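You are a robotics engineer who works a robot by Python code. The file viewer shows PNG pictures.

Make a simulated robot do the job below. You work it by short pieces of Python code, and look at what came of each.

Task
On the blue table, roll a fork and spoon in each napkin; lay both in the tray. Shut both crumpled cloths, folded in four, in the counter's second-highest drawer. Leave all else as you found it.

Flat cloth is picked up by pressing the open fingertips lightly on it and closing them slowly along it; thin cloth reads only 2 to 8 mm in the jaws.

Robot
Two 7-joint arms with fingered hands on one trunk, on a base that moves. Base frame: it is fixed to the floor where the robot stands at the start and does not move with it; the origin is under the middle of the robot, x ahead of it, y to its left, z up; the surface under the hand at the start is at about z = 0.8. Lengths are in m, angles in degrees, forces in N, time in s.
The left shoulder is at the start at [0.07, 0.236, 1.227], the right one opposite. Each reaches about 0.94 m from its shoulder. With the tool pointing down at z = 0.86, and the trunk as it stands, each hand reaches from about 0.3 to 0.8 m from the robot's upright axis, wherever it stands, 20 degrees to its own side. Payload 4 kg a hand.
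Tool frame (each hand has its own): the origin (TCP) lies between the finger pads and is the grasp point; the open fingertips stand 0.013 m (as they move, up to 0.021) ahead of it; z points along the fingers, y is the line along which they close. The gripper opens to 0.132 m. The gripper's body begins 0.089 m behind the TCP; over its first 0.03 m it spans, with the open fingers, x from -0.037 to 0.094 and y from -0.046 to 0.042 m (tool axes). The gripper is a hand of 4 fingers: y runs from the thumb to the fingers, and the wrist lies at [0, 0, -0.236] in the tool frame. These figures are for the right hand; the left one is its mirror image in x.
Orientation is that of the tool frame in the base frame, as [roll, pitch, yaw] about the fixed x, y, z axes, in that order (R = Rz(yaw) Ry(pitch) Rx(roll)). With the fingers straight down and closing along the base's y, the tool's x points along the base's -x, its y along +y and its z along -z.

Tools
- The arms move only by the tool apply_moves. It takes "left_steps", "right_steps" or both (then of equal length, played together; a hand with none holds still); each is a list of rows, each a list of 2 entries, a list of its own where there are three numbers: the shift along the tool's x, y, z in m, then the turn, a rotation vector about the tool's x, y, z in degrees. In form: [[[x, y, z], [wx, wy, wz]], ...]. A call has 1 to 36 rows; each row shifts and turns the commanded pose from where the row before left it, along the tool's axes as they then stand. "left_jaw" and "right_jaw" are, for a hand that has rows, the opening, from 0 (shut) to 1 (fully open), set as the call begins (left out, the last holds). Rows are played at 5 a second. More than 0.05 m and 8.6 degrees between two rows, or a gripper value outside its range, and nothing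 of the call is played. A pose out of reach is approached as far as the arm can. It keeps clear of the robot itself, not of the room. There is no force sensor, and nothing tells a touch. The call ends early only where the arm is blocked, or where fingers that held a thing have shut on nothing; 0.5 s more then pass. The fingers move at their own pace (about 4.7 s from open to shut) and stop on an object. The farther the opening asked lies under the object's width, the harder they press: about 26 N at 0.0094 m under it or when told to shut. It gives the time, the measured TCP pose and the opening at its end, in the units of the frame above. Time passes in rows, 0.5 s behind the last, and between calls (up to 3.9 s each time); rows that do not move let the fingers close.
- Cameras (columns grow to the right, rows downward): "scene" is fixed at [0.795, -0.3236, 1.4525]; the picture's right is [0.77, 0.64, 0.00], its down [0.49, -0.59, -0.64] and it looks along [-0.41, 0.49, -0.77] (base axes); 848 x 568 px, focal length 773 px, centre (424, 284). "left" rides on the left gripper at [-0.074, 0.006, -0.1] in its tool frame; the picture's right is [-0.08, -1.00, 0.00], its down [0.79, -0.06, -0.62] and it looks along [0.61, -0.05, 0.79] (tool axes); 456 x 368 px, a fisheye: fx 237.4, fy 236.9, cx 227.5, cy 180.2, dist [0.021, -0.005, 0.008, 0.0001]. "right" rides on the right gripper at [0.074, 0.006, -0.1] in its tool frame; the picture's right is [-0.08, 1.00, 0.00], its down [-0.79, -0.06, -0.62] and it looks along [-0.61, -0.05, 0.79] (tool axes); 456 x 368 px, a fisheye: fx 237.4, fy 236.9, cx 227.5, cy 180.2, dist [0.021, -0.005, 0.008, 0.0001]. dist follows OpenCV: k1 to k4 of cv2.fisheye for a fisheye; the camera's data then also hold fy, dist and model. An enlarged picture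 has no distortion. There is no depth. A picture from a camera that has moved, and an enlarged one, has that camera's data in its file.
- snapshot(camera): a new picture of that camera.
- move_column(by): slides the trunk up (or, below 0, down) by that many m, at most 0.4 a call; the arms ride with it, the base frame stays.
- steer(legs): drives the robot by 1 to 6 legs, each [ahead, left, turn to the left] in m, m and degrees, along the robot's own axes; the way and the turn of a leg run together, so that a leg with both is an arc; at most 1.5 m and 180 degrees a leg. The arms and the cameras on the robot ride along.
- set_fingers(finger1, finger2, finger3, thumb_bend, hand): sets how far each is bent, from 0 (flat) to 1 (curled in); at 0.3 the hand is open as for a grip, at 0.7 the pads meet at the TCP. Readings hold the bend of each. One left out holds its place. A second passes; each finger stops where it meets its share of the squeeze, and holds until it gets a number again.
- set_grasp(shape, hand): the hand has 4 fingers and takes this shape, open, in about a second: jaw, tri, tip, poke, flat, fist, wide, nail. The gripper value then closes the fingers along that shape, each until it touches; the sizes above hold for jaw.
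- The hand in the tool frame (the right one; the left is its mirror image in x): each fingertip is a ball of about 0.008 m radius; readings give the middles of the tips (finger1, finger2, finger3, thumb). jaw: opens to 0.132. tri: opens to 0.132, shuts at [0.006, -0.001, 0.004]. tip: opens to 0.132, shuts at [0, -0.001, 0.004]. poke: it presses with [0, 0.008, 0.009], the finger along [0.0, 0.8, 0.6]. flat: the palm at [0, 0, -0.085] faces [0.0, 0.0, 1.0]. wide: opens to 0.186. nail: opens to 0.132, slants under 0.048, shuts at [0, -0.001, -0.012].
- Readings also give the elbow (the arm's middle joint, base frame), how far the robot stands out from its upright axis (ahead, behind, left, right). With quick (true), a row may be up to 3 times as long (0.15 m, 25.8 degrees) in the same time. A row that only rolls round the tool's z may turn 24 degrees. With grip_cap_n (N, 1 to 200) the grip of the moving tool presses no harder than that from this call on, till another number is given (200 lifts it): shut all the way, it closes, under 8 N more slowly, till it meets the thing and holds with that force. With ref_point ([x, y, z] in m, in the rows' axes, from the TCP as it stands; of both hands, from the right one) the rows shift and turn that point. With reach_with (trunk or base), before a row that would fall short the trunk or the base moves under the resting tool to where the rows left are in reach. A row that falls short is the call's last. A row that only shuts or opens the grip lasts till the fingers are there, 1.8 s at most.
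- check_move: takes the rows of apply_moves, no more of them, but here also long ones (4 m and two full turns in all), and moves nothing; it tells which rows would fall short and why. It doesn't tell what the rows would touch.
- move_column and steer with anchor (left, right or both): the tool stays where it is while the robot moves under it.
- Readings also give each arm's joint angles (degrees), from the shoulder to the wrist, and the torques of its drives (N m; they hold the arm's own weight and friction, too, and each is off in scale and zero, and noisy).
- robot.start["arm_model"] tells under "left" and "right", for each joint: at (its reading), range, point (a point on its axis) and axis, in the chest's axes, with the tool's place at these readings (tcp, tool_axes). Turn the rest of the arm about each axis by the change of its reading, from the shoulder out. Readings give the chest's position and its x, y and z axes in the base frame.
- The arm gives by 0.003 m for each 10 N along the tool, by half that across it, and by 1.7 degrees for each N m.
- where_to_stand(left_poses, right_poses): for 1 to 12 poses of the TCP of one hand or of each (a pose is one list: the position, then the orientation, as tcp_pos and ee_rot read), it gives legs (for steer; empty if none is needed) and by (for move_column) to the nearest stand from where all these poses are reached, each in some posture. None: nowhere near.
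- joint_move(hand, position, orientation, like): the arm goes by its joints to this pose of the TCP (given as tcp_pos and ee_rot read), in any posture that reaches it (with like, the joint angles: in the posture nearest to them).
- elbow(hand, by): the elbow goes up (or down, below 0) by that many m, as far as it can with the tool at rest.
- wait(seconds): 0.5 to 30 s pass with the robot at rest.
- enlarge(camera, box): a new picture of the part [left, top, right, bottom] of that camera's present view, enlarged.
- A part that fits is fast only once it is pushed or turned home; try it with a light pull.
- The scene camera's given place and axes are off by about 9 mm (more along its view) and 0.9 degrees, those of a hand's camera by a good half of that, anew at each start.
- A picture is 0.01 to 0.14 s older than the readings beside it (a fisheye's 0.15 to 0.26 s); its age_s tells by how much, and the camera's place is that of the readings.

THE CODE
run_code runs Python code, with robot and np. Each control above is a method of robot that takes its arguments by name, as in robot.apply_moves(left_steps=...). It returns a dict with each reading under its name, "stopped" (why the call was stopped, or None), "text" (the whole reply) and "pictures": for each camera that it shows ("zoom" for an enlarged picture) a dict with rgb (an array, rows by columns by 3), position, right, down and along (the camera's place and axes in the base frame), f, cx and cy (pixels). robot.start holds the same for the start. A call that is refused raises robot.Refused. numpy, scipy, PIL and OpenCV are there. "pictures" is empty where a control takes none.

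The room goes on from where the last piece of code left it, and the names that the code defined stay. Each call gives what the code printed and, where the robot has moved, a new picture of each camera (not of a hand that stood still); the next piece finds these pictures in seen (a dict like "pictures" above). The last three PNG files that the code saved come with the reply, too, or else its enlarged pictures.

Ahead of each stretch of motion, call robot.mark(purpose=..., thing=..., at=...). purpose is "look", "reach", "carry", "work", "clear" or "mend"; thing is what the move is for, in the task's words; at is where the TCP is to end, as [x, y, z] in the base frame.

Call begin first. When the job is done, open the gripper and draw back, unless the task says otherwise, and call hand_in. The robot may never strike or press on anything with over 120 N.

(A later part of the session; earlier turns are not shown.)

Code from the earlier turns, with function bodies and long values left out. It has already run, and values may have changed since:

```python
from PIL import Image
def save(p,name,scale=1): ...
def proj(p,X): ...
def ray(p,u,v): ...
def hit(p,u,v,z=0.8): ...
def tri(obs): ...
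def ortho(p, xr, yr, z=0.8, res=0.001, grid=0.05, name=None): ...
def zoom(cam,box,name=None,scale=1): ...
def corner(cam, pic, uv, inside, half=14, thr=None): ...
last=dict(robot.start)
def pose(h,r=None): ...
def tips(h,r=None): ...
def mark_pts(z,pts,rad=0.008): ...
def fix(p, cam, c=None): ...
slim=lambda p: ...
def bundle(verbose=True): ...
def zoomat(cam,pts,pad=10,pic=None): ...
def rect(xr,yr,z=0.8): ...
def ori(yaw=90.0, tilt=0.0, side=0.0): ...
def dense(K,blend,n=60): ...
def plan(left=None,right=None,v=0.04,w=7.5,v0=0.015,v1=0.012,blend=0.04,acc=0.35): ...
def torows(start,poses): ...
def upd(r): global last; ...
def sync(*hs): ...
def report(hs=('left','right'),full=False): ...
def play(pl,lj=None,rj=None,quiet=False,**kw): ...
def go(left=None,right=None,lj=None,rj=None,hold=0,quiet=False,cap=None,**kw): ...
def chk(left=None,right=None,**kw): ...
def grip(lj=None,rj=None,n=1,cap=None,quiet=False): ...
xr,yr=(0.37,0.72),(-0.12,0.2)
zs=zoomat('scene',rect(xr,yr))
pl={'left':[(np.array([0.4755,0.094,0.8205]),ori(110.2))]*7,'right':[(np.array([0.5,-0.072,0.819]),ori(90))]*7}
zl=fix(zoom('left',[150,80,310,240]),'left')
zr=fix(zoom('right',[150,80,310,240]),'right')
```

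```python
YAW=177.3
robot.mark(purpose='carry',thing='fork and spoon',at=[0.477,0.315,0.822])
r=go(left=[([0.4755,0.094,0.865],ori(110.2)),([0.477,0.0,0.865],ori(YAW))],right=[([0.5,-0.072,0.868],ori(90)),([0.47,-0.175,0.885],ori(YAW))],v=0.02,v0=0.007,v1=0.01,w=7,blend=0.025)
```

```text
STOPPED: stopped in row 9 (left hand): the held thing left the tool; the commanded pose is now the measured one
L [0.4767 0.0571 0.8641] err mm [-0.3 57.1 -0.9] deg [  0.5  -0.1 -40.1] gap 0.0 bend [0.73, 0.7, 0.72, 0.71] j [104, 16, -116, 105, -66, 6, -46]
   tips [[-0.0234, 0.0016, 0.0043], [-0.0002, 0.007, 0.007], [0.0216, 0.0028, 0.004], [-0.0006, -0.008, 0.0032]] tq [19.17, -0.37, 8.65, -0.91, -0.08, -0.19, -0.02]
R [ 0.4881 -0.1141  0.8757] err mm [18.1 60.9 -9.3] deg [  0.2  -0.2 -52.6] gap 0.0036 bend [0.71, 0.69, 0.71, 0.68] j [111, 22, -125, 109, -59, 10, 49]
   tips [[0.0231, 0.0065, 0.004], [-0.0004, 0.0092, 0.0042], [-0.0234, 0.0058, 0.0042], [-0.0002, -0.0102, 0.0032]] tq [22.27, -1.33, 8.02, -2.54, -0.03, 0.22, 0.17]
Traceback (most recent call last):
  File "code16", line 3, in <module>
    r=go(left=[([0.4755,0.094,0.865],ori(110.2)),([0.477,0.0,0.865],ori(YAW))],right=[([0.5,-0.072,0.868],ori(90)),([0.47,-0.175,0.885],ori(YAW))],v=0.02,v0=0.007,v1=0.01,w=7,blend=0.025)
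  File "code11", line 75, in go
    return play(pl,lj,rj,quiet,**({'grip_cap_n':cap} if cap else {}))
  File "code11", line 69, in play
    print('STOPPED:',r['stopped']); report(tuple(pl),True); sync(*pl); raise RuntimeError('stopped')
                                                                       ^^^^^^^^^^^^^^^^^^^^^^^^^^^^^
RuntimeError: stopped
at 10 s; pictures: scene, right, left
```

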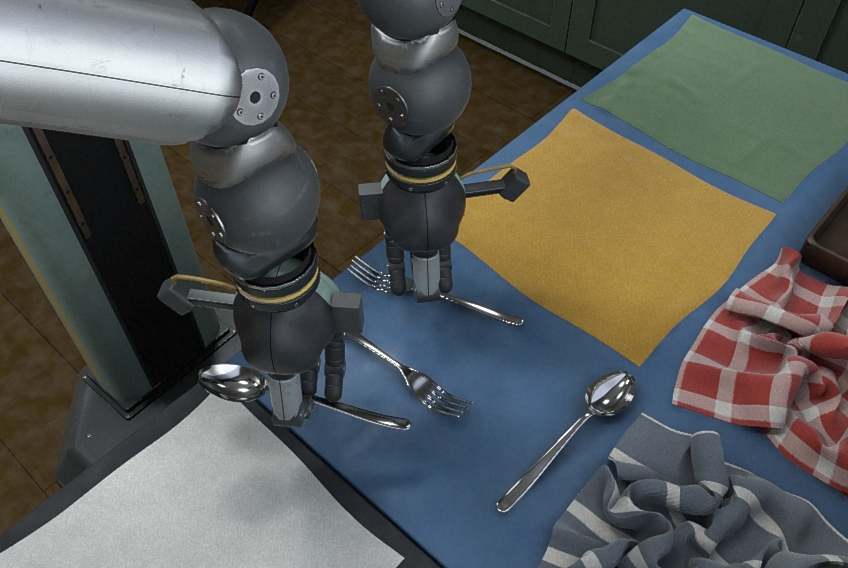

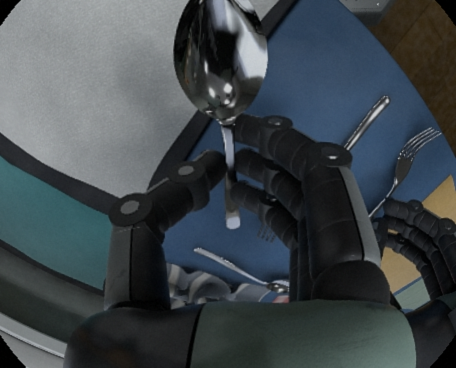

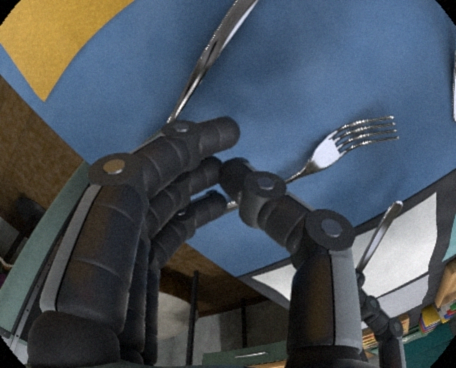

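```python
zr=fix(zoom('right',[150,80,310,240]),'right'); zl=fix(zoom('left',[150,80,310,240]),'left')
zs=zoomat('scene',[pose('right')[0]+d for d in ([0.1,0.1,0],[-0.08,-0.08,0],[0,0,0.03])],30)
Image.fromarray(np.hstack([zl['rgb'],zr['rgb']])).save('a.png'); save(zs,'b.png')
xr,yr=(0.35,0.62),(0.0,0.2)
zs=zoomat('scene',rect(xr,yr)); zl=fix(zoom('left',[60,0,300,260]),'left'); zr=fix(zoom('right',[330,90,456,260]),'right')
Image.fromarray(np.hstack([ortho(z,xr,yr,z=0.808,res=0.0005,grid=0.02) for z in (zs,zl,zr)])).save('c.png')
```

```text
at 10 s; pictures: a.png, b.png, c.png
```

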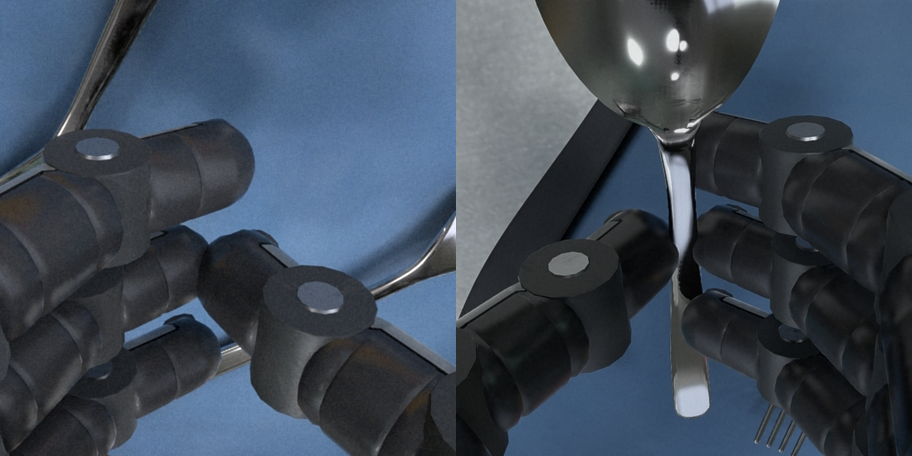

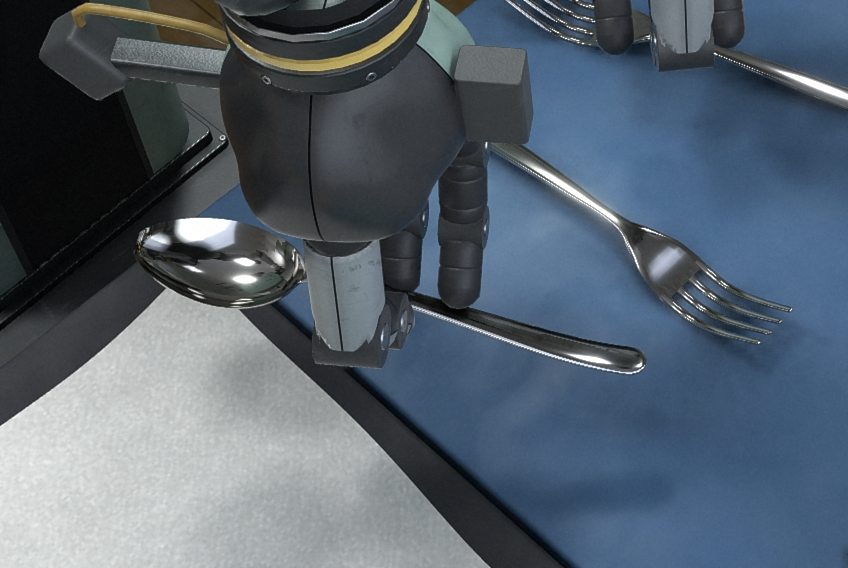

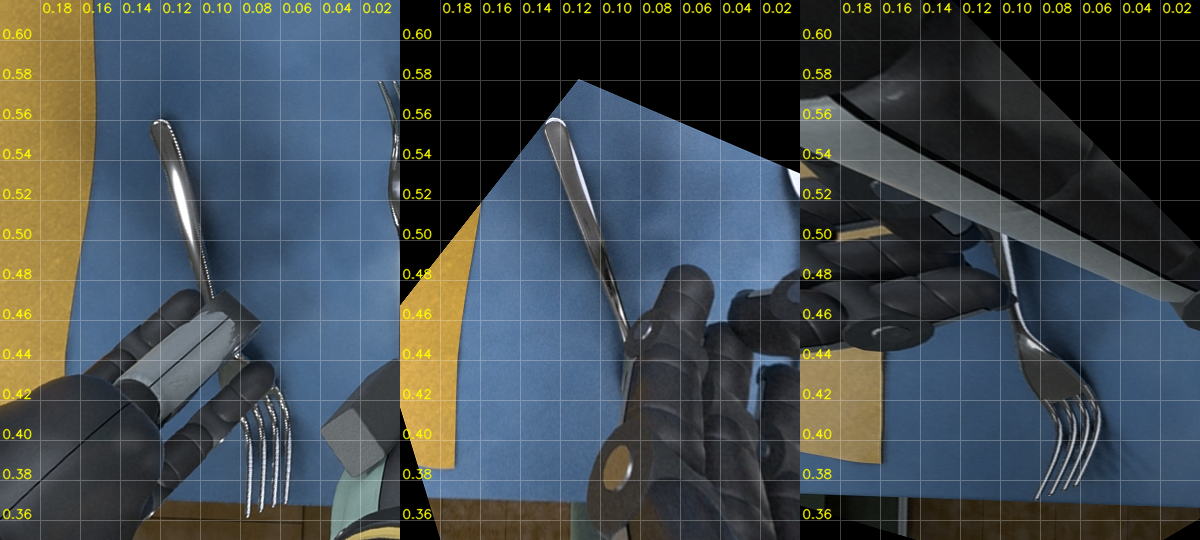

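```python
robot.mark(purpose='mend',thing='fork',at=[0.48,0.093,0.81])
upd(robot.set_grasp(shape='nail',hand='left')); report(('left',),True)
r=go(left=[([0.480,0.093,0.84],ori(109.1))],lj=0.16,v=0.004,v0=0.004,v1=0.004,w=2,hold=5)
report(('left',),True)
zl=fix(zoom('left',[130,60,330,260]),'left'); zs=zoomat('scene',[pose('left')[0]+d for d in ([0.06,0.06,0],[-0.06,-0.06,0],[0,0,0.05],[0,0,-0.04])],20); save(zl,'a.png',1.5); save(zs,'b.png')
```

```text
L [0.4765 0.0571 0.864 ] err mm [-0.2  0.  -0.1] deg [-0.1  0.1 -0.1] gap 0.1321 bend [0.03, 0.33, 0.09, 0.31] j [104, 16, -116, 105, -65, 6, -46]
   tips [[-0.0232, 0.1007, -0.0102], [-0.0006, 0.0686, 0.0069], [0.0227, 0.0953, -0.0059], [0.0002, -0.0689, 0.007]] tq [19.84, 0.53, 8.52, -1.22, -0.06, -0.07, -0.08]
t 15.6 rows 20
L [0.4799 0.0935 0.8403] err mm [-0.1  0.5  0.3] deg [-0.1  0.3  0.1] gap 0.0216 bend [0.01, 0.7, 0.01, 0.52] j [104, 20, -122, 106, -60, 5, -77]
L [0.4799 0.0935 0.8403] err mm [-0.1  0.5  0.3] deg [-0.1  0.3  0.1] gap 0.0216 bend [0.01, 0.7, 0.01, 0.52] j [104, 20, -122, 106, -60, 5, -77]
   tips [[-0.0232, 0.1023, -0.0129], [-0.0001, 0.018, -0.0109], [0.0232, 0.1022, -0.0116], [-0.0005, -0.0204, -0.0127]] tq [20.56, 0.53, 8.07, -1.25, -0.15, -0.12, 0.03]
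at 16 s; pictures: scene, left, a.png, b.png
```

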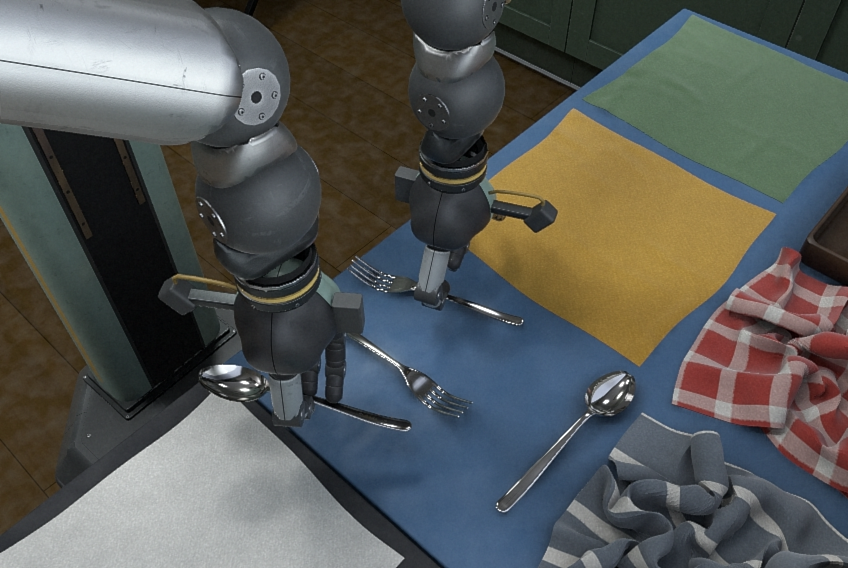

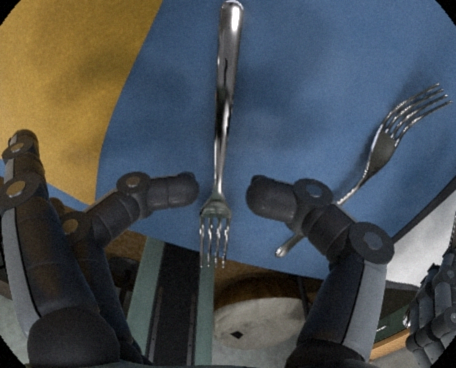

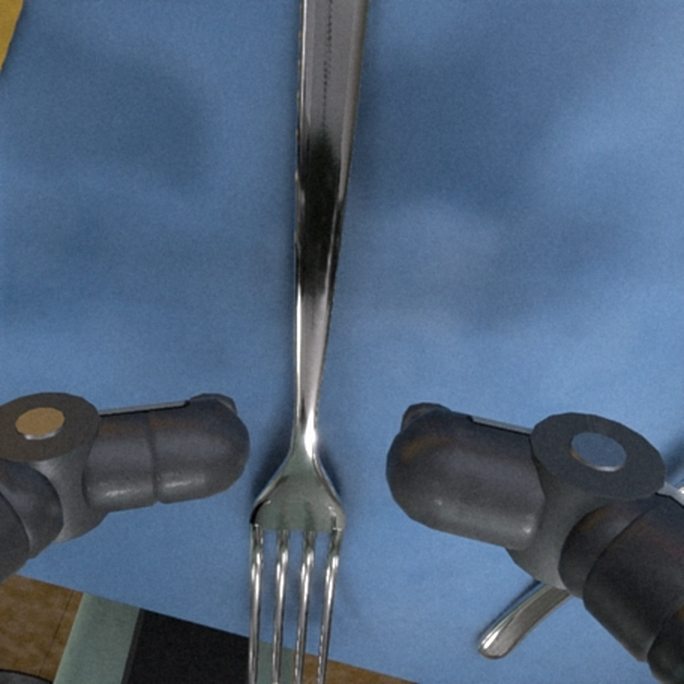

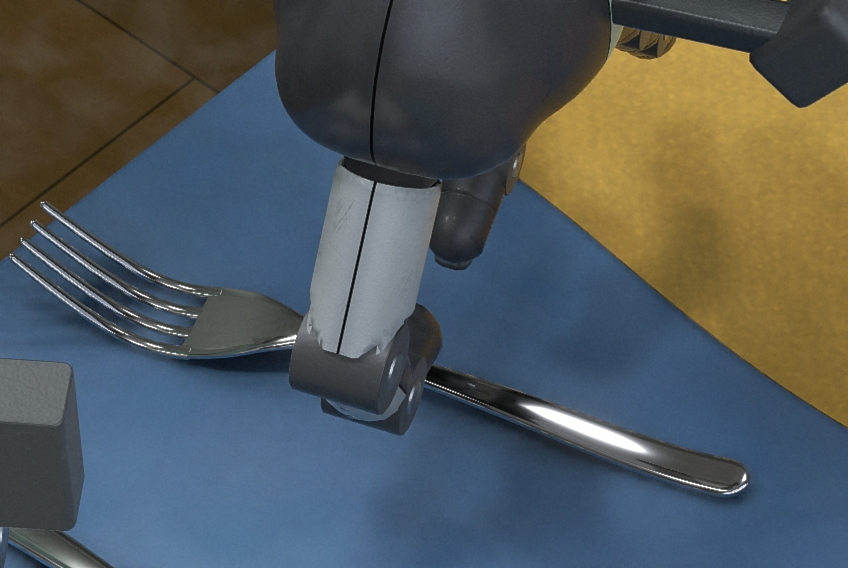

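```python
r=go(left=[([0.4795,0.0935,0.8035],ori(109.1))],v=0.012,v0=0.01,v1=0.003)
report(('left',),True)
zl=fix(zoom('left',[150,100,310,260]),'left'); save(zl,'a.png',1.5)
```

```text
t 16.9 rows 5
L [0.4789 0.0941 0.8039] err mm [-0.6  0.6  0.4] deg [-0.1  0.3  0.1] gap 0.0216 bend [0.01, 0.7, 0.01, 0.52] j [100, 19, -124, 104, -58, 2, -78]
L [0.4789 0.0941 0.8039] err mm [-0.6  0.6  0.4] deg [-0.1  0.3  0.1] gap 0.0216 bend [0.01, 0.7, 0.01, 0.52] j [100, 19, -124, 104, -58, 2, -78]
   tips [[-0.0232, 0.1023, -0.0129], [-0.0001, 0.018, -0.0109], [0.0232, 0.1022, -0.0116], [-0.0005, -0.0204, -0.0127]] tq [20.65, -0.4, 7.99, -0.38, -0.06, -0.2, -0.01]
at 17 s; pictures: scene, left, a.png
```

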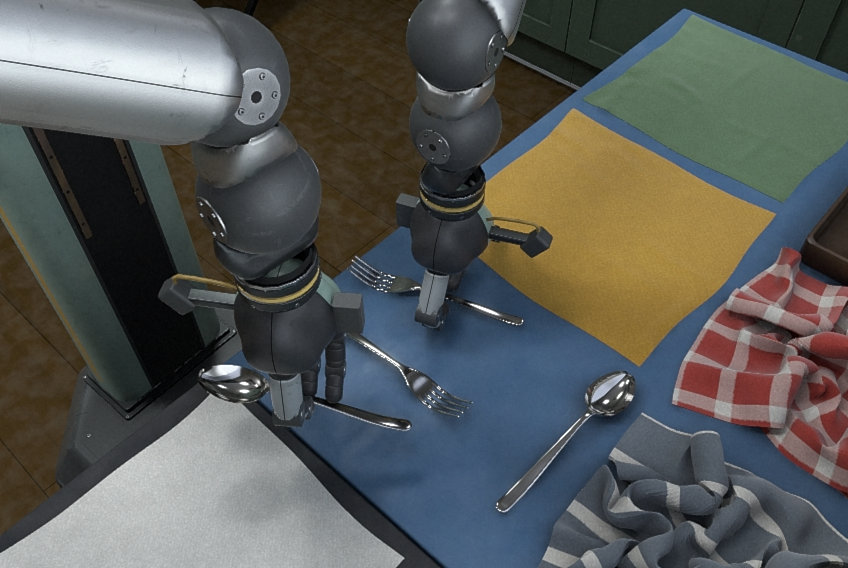

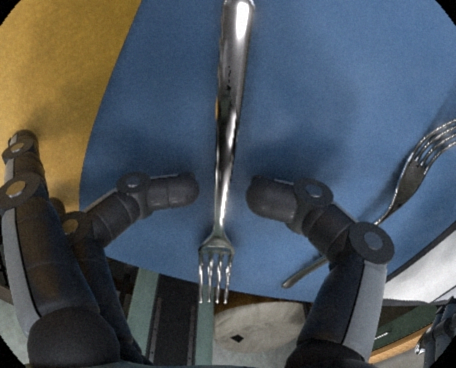

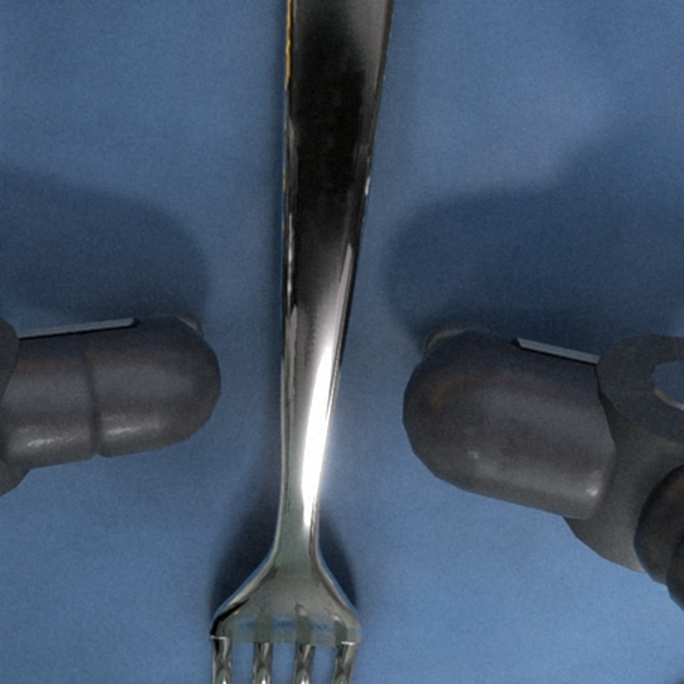

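```python
pl={'left':[(np.array([0.4795,0.0935,0.802]),ori(109.1))]*7}
play(pl,lj=0,grip_cap_n=7); report(('left',),True)
zl=fix(zoom('left',[150,100,310,260]),'left'); a=zl['rgb']
robot.mark(purpose='carry',thing='fork',at=[0.477,0.315,0.81])
r=go(left=[([0.4795,0.0935,0.85],ori(109.1))],v=0.008,v0=0.006,v1=0.008)
zl=fix(zoom('left',[150,100,310,260]),'left'); Image.fromarray(np.hstack([a,zl['rgb']])).save('a.png')
```

```text
t 18.7 rows 7
L [0.4785 0.0946 0.8036] err mm [-1.   1.1  1.6] deg [0.7 0.5 0.2] gap 0.0034 bend [0.04, 0.75, 0.04, 0.89] j [100, 18, -124, 103, -58, 3, -78]
L [0.4785 0.0946 0.8036] err mm [-1.   1.1  1.6] deg [0.7 0.5 0.2] gap 0.0034 bend [0.04, 0.75, 0.04, 0.89] j [100, 18, -124, 103, -58, 3, -78]
   tips [[-0.0232, 0.0994, -0.0103], [-0.0004, 0.0077, -0.0115], [0.0224, 0.0992, -0.0088], [-0.0001, -0.0134, -0.0135]] tq [18.73, -0.62, 7.49, -1.16, 0.7, -0.11, 0.01]
t 20.5 rows 7
L [0.4791 0.094  0.85  ] err mm [-0.4  0.5  0. ] deg [ 0.  -0.1  0.2] gap 0.0029 bend [0.22, 0.75, 0.26, 0.89] j [105, 20, -122, 107, -60, 6, -76]
at 21 s; pictures: scene, left, a.png
```

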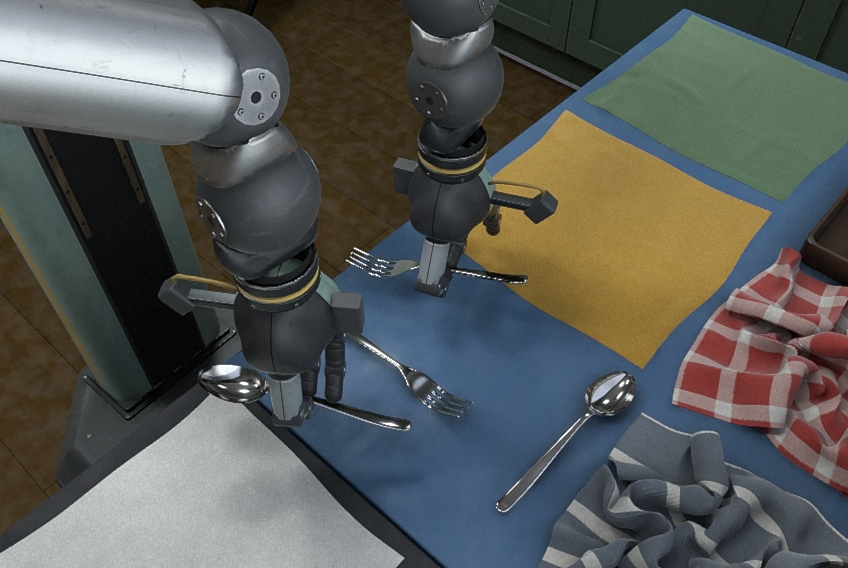

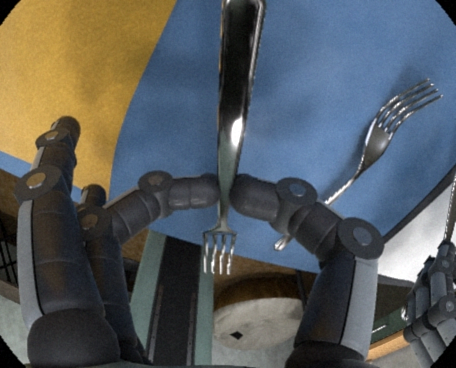

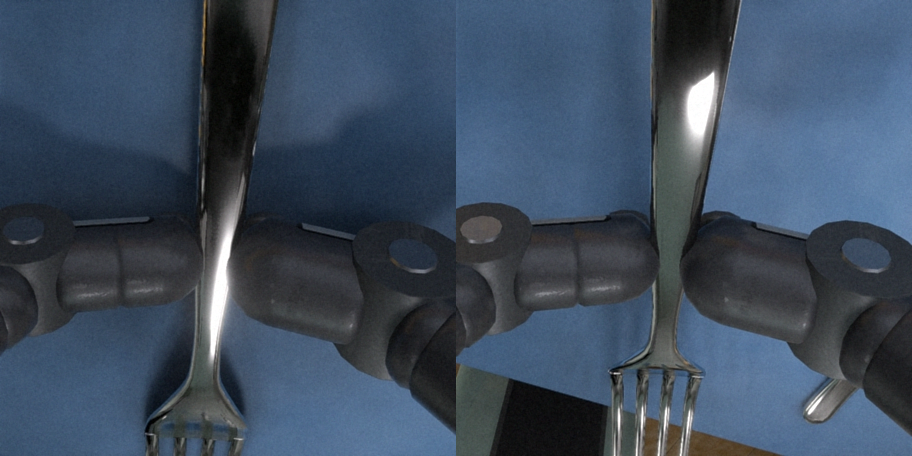

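```python
def steer(legs,**kw):
    b0=last['robot x, y, heading']; r=robot.steer(legs=legs,**kw); upd(r); sync()
    print('t',last['t'],'base',last['robot x, y, heading'],'stopped',r['stopped']); report(); return r
robot.mark(purpose='carry',thing='fork and spoon',at=[0.477,0.31,0.85])
r=steer([[0,0.31,0]])
def sview(xr,yr,z=0.803,res=0.0005,grid=0.02,name='a.png'):
    zs=zoomat('scene',rect(xr,yr)); return ortho(zs,xr,yr,z=z,res=res,grid=grid,name=name)
```

```text
t 23.1 base [0.0018, 0.3116, 0.2] stopped None
L [0.4794 0.4022 0.8497] err mm [0. 0. 0.] deg [0. 0. 0.] gap 0.0029 bend [0.23, 0.75, 0.26, 0.89] j [105, 20, -122, 107, -60, 6, -76]
R [0.4882 0.1944 0.8759] err mm [0. 0. 0.] deg [0. 0. 0.] gap 0.0023 bend [0.71, 0.7, 0.71, 0.68] j [111, 22, -125, 109, -59, 9, 49]
at 23 s; pictures: scene, right, left
```

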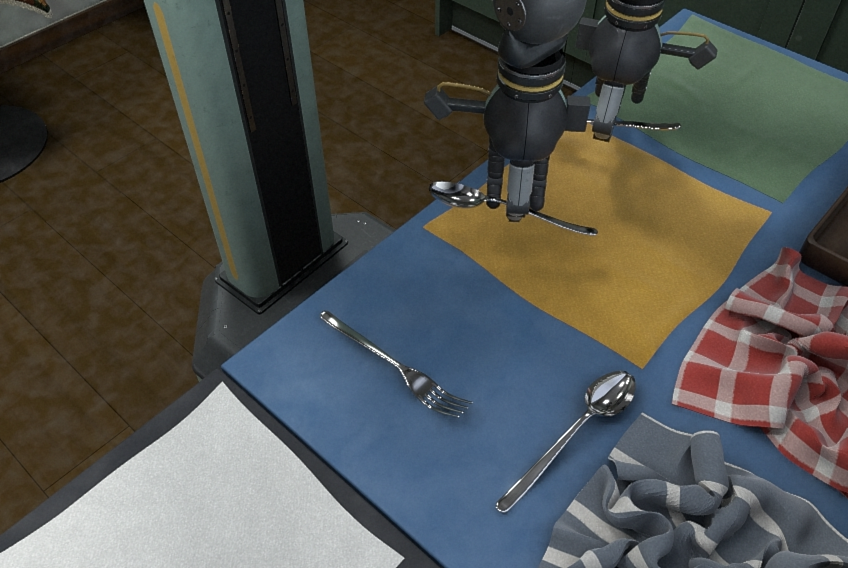

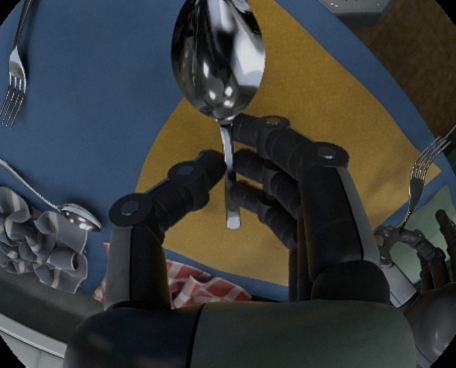

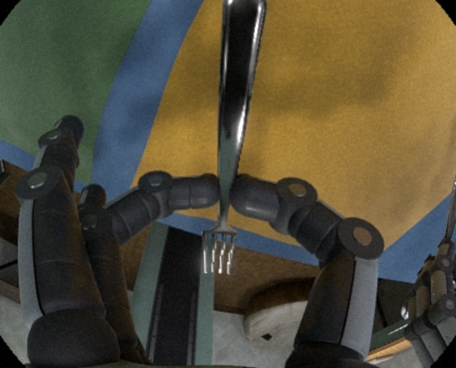

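```python
def cam(c): return fix(robot.snapshot(camera=c)['pictures'][c],c)
def views(xr,yr,z=0.803,res=0.0007,grid=0.05,cams=('scene','left','right'),name='a.png'):
    T=[]
    for c in cams:
        T.append(ortho(zoomat('scene',rect(xr,yr)) if c=='scene' else fix(seen[c],c) if c in seen else cam(c),xr,yr,z=z,res=res,grid=grid))
    Image.fromarray(np.hstack(T)).save(name)
views((0.35,0.75),(0.12,0.5))
```

```text
at 23 s; pictures: a.png
```

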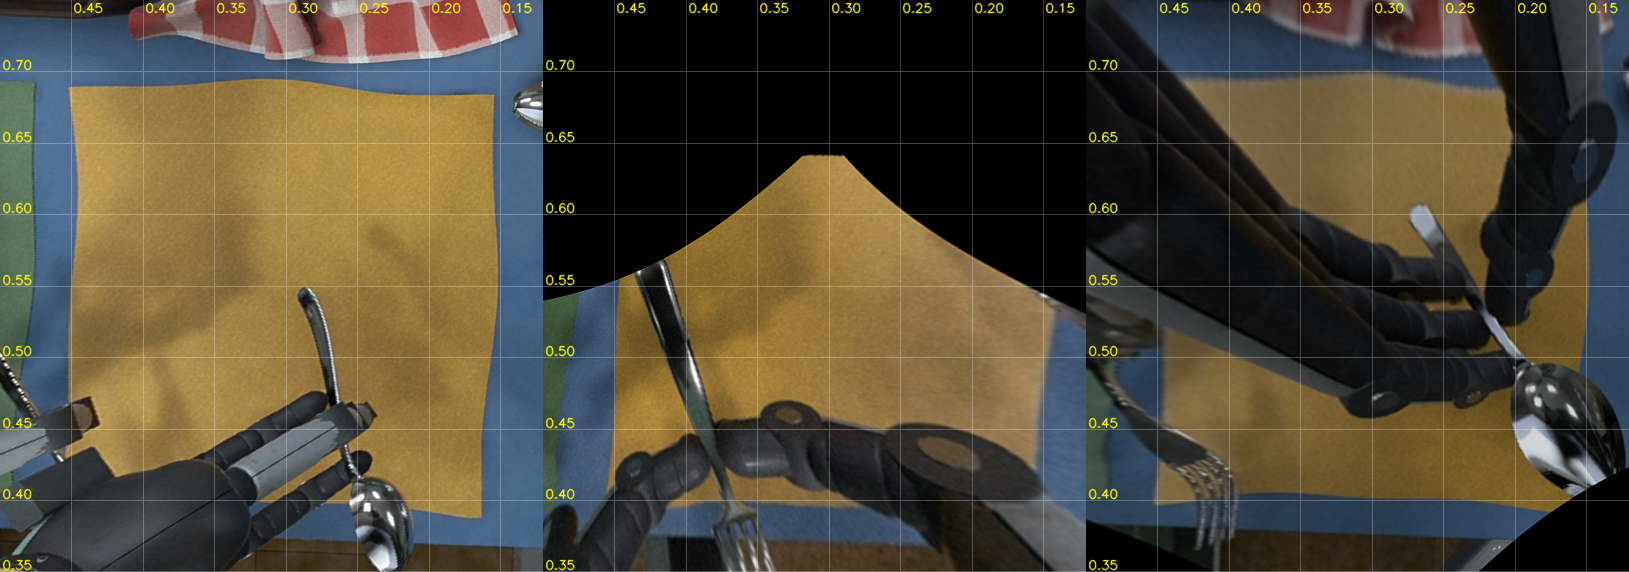

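```python
YAW=178.8
robot.mark(purpose='carry',thing='fork',at=[0.473,0.321,0.812])
r=go(left=[([0.473,0.321,0.85],ori(YAW,-10)),([0.473,0.321,0.8115],ori(YAW,-10))],right=[([0.48,0.145,0.878],ori(165)),([0.478,0.14,0.878],ori(YAW))],v=0.02,v0=0.007,v1=0.004,w=6,blend=0.015)
report(('left',),True)
```

```text
t 27.2 rows 16
L [0.4733 0.3195 0.8115] err mm [ 0.3 -1.5  0. ] deg [-0.2 -0.2  0. ] gap 0.0026 bend [0.23, 0.75, 0.26, 0.89] j [92, 8, -113, 87, -70, 13, -13]
R [0.4777 0.1399 0.878 ] err mm [-0.3 -0.1  0. ] deg [-0.1  0.   0. ] gap 0.0018 bend [0.71, 0.7, 0.71, 0.69] j [113, 31, -127, 114, -60, 8, -10]
L [0.4733 0.3195 0.8115] err mm [ 0.3 -1.5  0. ] deg [-0.2 -0.2  0. ] gap 0.0026 bend [0.23, 0.75, 0.26, 0.89] j [92, 8, -113, 87, -70, 13, -13]
   tips [[-0.0227, 0.0816, 0.0032], [-0.0004, 0.0077, -0.0115], [0.0232, 0.0787, 0.0029], [-0.0001, -0.0134, -0.0135]] tq [21.72, -0.02, 8.31, -0.83, -0.23, 0.18, -0.07]
at 27 s; pictures: scene, right, left
```

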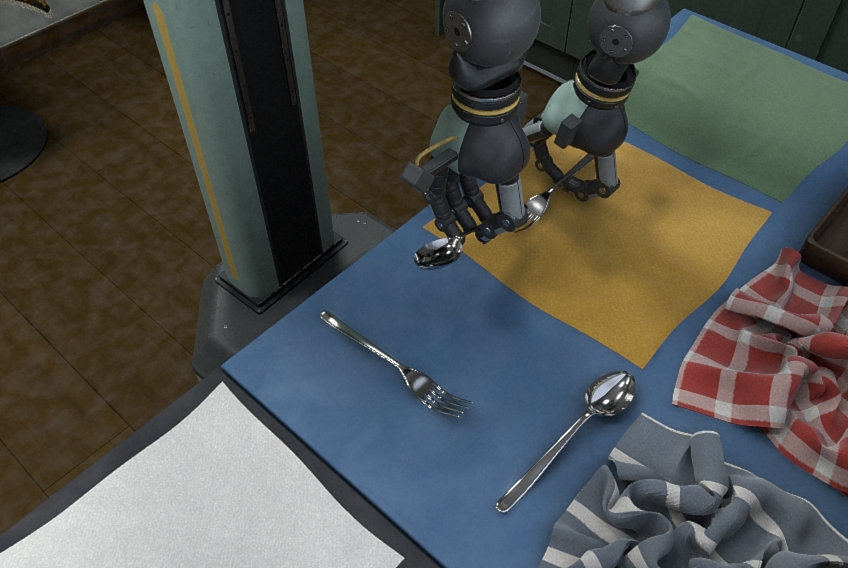

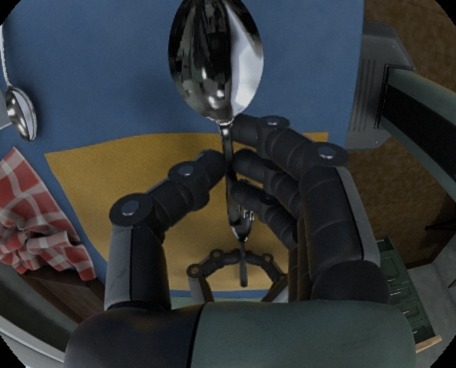

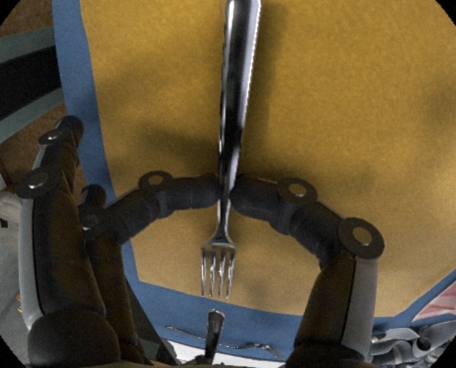

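```python
robot.mark(purpose='clear',thing='fork',at=[0.43,0.47,0.88])
grip(lj=0.2,n=4,quiet=True)
r=go(left=[([0.473,0.321,0.865],ori(YAW,-5)),([0.42,0.475,0.885],ori(YAW))],v=0.035,v0=0.01,v1=0.015,blend=0.025)
zs=zoomat('scene',rect((0.42,0.54),(0.2,0.43))); zr=fix(zoom('right',[190,170,300,280]),'right'); zl=fix(zoom('left',[150,130,310,290]),'left')
Image.fromarray(np.hstack([ortho(z,(0.37,0.56),(0.14,0.48),z=0.81,res=0.0006,grid=0.02) for z in (zs,zl,zr)])).save('a.png')
```

```text
t 31.7 rows 9
L [0.4195 0.4741 0.8848] err mm [-0.5 -0.9 -0.2] deg [ 0.2  0.2 -0.1] gap 0.0268 bend [0.01, 0.67, 0.02, 0.51] j [106, 37, -116, 125, -70, 2, -6]
at 32 s; pictures: scene, left, a.png
```

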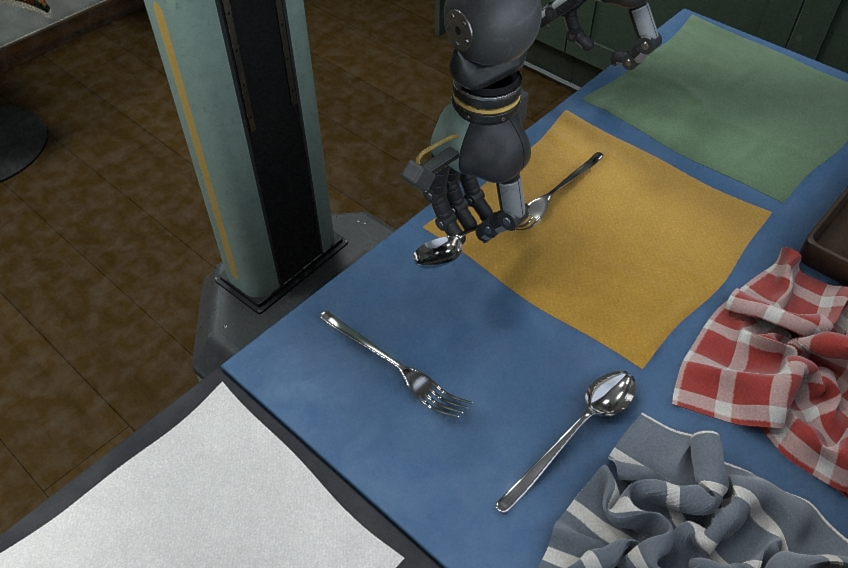

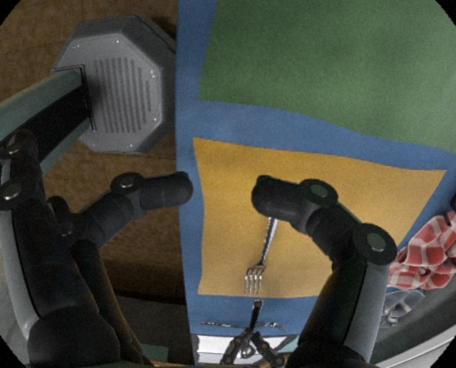

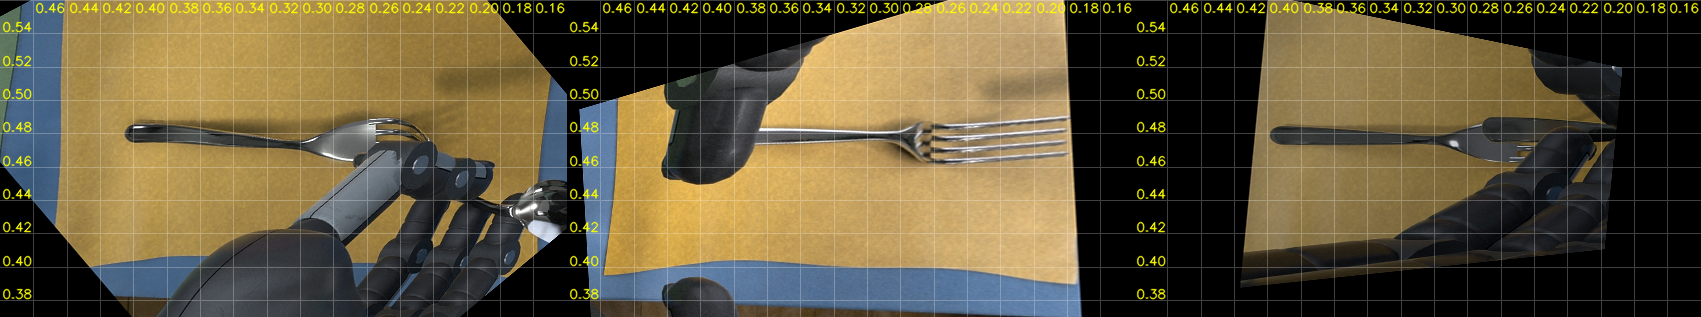

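```python
robot.mark(purpose='carry',thing='spoon',at=[0.476,0.317,0.83])
r=go(right=[([0.476,0.317,0.868],ori(YAW,0,-10)),([0.476,0.317,0.830],ori(YAW,0,-10))],v=0.025,v0=0.007,v1=0.004,blend=0.02)
report(('right',),True)
zr=fix(zoom('right',[130,0,330,260]),'right'); save(zr,'a.png',1.5)
```

```text
t 35.3 rows 13
R [0.4757 0.3169 0.8299] err mm [-0.3 -0.1 -0.1] deg [ 0.1 -0.1  0.1] gap 0.0018 bend [0.71, 0.7, 0.71, 0.69] j [101, 13, -120, 102, -51, 4, -1]
R [0.4757 0.3169 0.8299] err mm [-0.3 -0.1 -0.1] deg [ 0.1 -0.1  0.1] gap 0.0018 bend [0.71, 0.7, 0.71, 0.69] j [101, 13, -120, 102, -51, 4, -1]
   tips [[0.0229, 0.0046, 0.0046], [-0.0008, 0.0091, 0.005], [-0.0232, 0.0066, 0.0055], [0.0003, -0.0111, 0.0032]] tq [23.04, 0.09, 8.21, -0.91, 0.54, 0.03, 0.06]
at 35 s; pictures: scene, right, a.png
```

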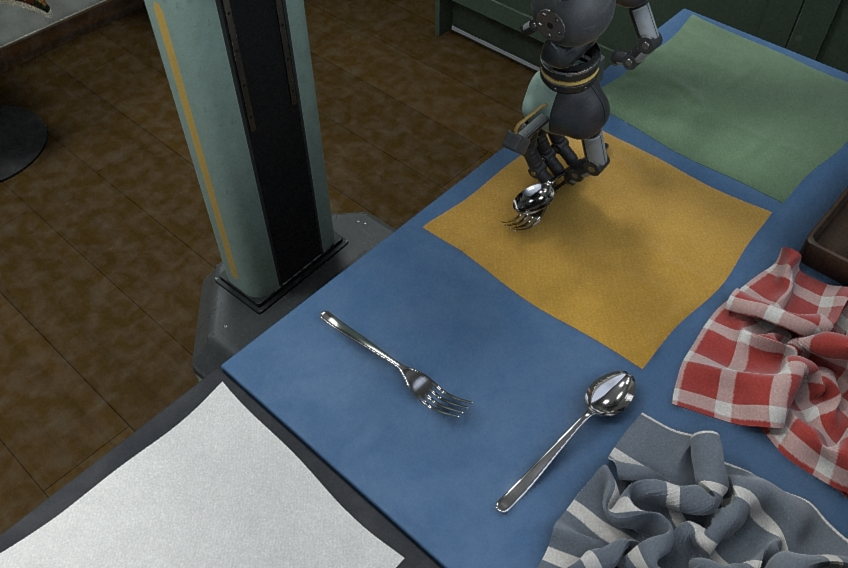

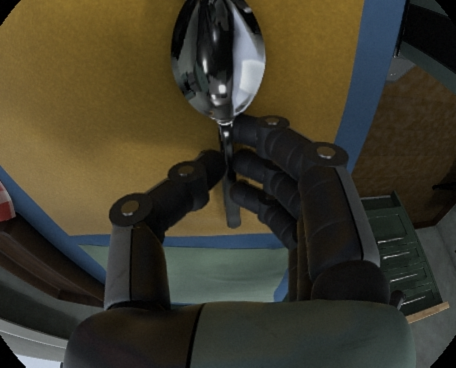

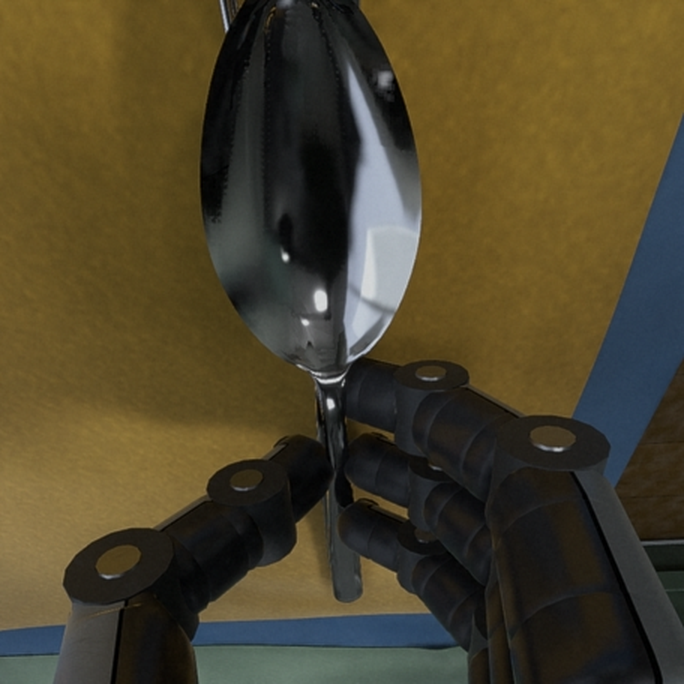

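```python
go(right=[([0.476,0.317,0.8265],ori(YAW,0,-10))],quiet=True)
robot.mark(purpose='clear',thing='spoon',at=[0.476,0.317,0.87])
grip(rj=0.27,n=5,quiet=True)
upd(robot.set_grasp(shape='jaw',hand='left'))
robot.mark(purpose='reach',thing='yellow napkin',at=[0.40,0.19,0.85])
r=go(left=[([0.417,0.46,0.875],ori(YAW)),([0.408,0.43,0.85],ori(YAW))],right=[([0.474,0.31,0.875],ori(YAW,0,-5)),([0.401,0.19,0.85],ori(YAW))],lj=0.27,v=0.015,v0=0.008,v1=0.008,blend=0.025)
views((0.35,0.56),(0.12,0.5))
```

```text
t 42.3 rows 14
L [0.4075 0.429  0.8499] err mm [-0.5 -1.  -0.1] deg [-0.2  0.  -0.1] gap 0.0364 bend [0.59, 0.59, 0.59, 0.59] j [101, 29, -116, 123, -67, -3, -1]
R [0.4007 0.1892 0.8507] err mm [-0.3 -0.8  0.7] deg [ 0.2 -0.2 -0.1] gap 0.0359 bend [0.6, 0.6, 0.59, 0.59] j [108, 26, -124, 124, -59, -1, 5]
at 42 s; pictures: scene, right, left, a.png
```

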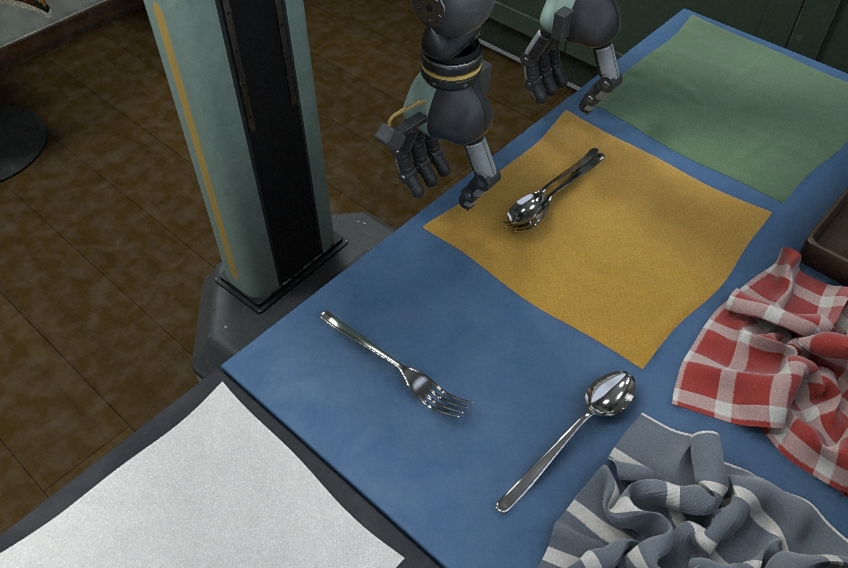

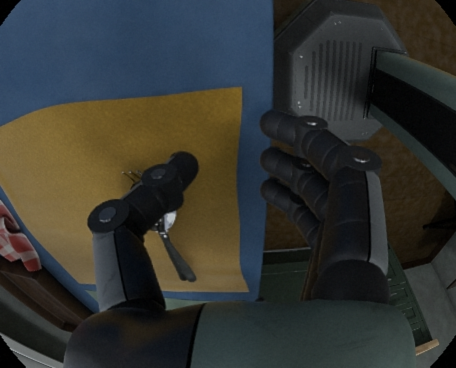

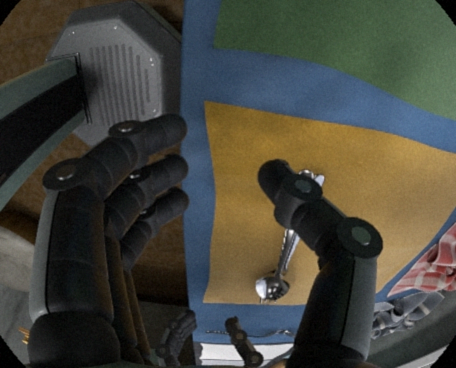

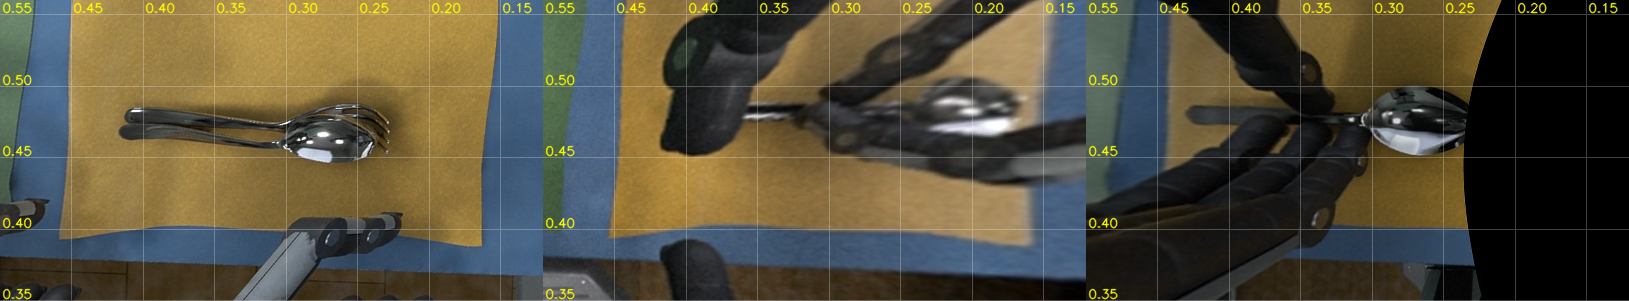

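```python
def views(xr,yr,z=0.803,res=0.0007,grid=0.05,cams=('scene','left','right'),name='a.png'):
    T=[]
    for c in cams:
        T.append(ortho(zoomat('scene',rect(xr,yr)) if c=='scene' else cam(c),xr,yr,z=z,res=res,grid=grid))
    Image.fromarray(np.hstack(T)).save(name)
def hands(box=(140,70,320,250),name='a.png'):
    Image.fromarray(np.hstack([zoom(c,box)['rgb'] for c in ('left','right')])).save(name)
r=go(left=[([0.411,0.43,0.8205],ori(YAW))],right=[([0.404,0.19,0.8195],ori(YAW))],v=0.012,v0=0.01,v1=0.003)
report(full=True); hands()
```

```text
t 43.7 rows 5
L [0.4112 0.4287 0.821 ] err mm [ 0.2 -1.3  0.5] deg [-0.2  0.  -0.1] gap 0.0364 bend [0.59, 0.59, 0.59, 0.59] j [98, 28, -118, 120, -65, -6, -3]
R [0.4039 0.1895 0.8197] err mm [-0.1 -0.5  0.2] deg [ 0.1 -0.1 -0.1] gap 0.0359 bend [0.6, 0.6, 0.59, 0.59] j [104, 24, -127, 121, -57, -4, 3]
L [0.4112 0.4287 0.821 ] err mm [ 0.2 -1.3  0.5] deg [-0.2  0.  -0.1] gap 0.0364 bend [0.59, 0.59, 0.59, 0.59] j [98, 28, -118, 120, -65, -6, -3]
   tips [[-0.0226, 0.0264, 0.0047], [0.0002, 0.0256, 0.0059], [0.0225, 0.0262, 0.0045], [0.0002, -0.0288, 0.0029]] tq [17.18, -0.82, 7.88, 0.41, -0.11, -0.11, -0.02]
R [0.4039 0.1895 0.8197] err mm [-0.1 -0.5  0.2] deg [ 0.1 -0.1 -0.1] gap 0.0359 bend [0.6, 0.6, 0.59, 0.59] j [104, 24, -127, 121, -57, -4, 3]
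   tips [[0.0232, 0.0252, 0.0056], [-0.0001, 0.0249, 0.0046], [-0.0232, 0.0259, 0.0053], [0.0002, -0.0287, 0.0027]] tq [19.17, -0.89, 6.65, -0.13, 0.07, 0.05, 0.11]
at 44 s; pictures: scene, right, left, a.png
```

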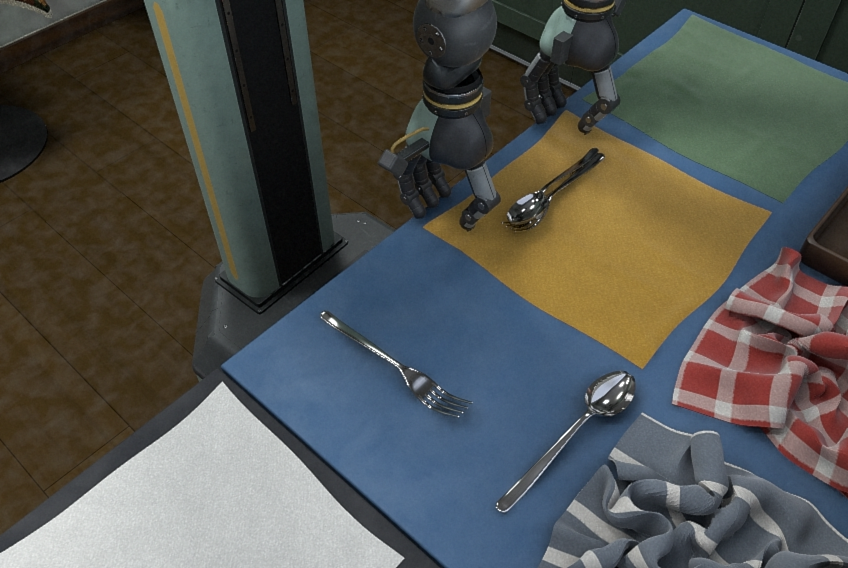

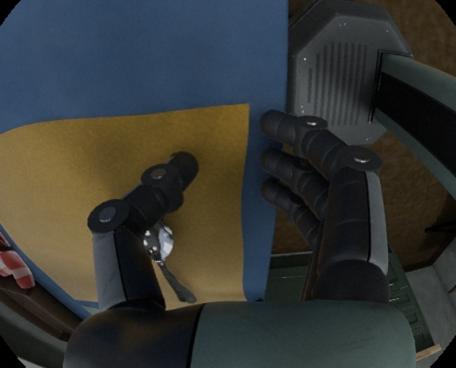

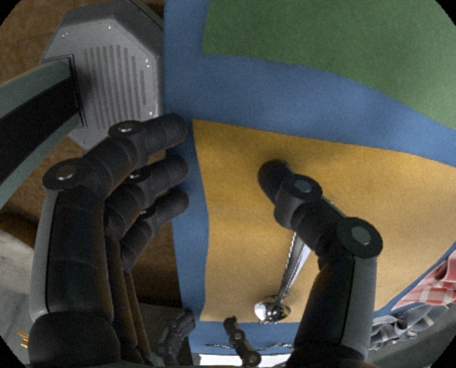

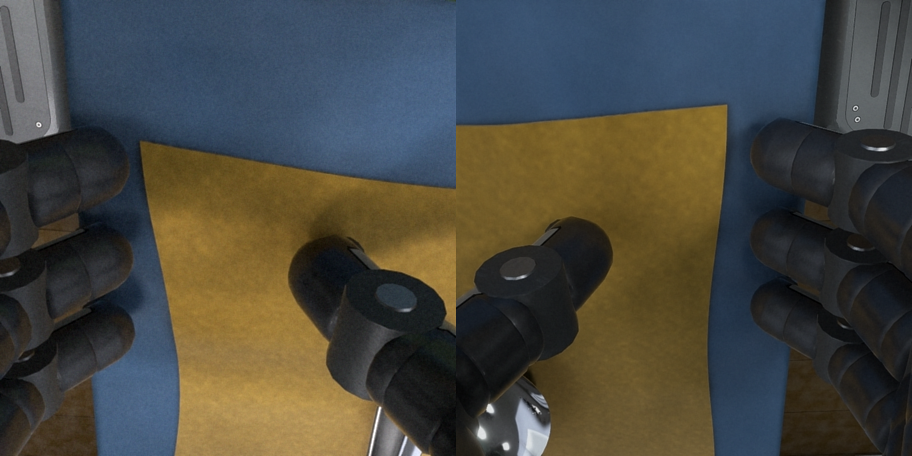

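```python
r=go(left=[([0.411,0.43,0.8195],ori(YAW))],right=[([0.404,0.19,0.816],ori(YAW))],v=0.002,v0=0.002,v1=0.002)
report(full=True); hands()
```

```text
t 44.5 rows 2
L [0.4105 0.4287 0.8202] err mm [-0.5 -1.3  0.7] deg [-0.2  0.  -0.1] gap 0.0364 bend [0.59, 0.59, 0.59, 0.59] j [98, 28, -118, 120, -65, -6, -3]
R [0.404  0.1894 0.8171] err mm [ 0.  -0.6  1.1] deg [ 0.1 -0.1 -0.1] gap 0.0359 bend [0.59, 0.6, 0.59, 0.59] j [104, 24, -127, 121, -56, -4, 3]
L [0.4105 0.4287 0.8202] err mm [-0.5 -1.3  0.7] deg [-0.2  0.  -0.1] gap 0.0364 bend [0.59, 0.59, 0.59, 0.59] j [98, 28, -118, 120, -65, -6, -3]
   tips [[-0.0226, 0.0264, 0.0047], [0.0002, 0.0256, 0.0059], [0.0225, 0.0262, 0.0045], [0.0002, -0.0288, 0.0029]] tq [17.53, -0.38, 7.86, -0.23, -0.19, 0.05, -0.08]
R [0.404  0.1894 0.8171] err mm [ 0.  -0.6  1.1] deg [ 0.1 -0.1 -0.1] gap 0.0359 bend [0.59, 0.6, 0.59, 0.59] j [104, 24, -127, 121, -56, -4, 3]
   tips [[0.0232, 0.0252, 0.0056], [-0.0001, 0.0249, 0.0046], [-0.0232, 0.0259, 0.0053], [0.0005, -0.0273, 0.003]] tq [18.62, -1.47, 6.61, -0.7, 0.12, 0.12, 0.16]
at 45 s; pictures: scene, a.png
```

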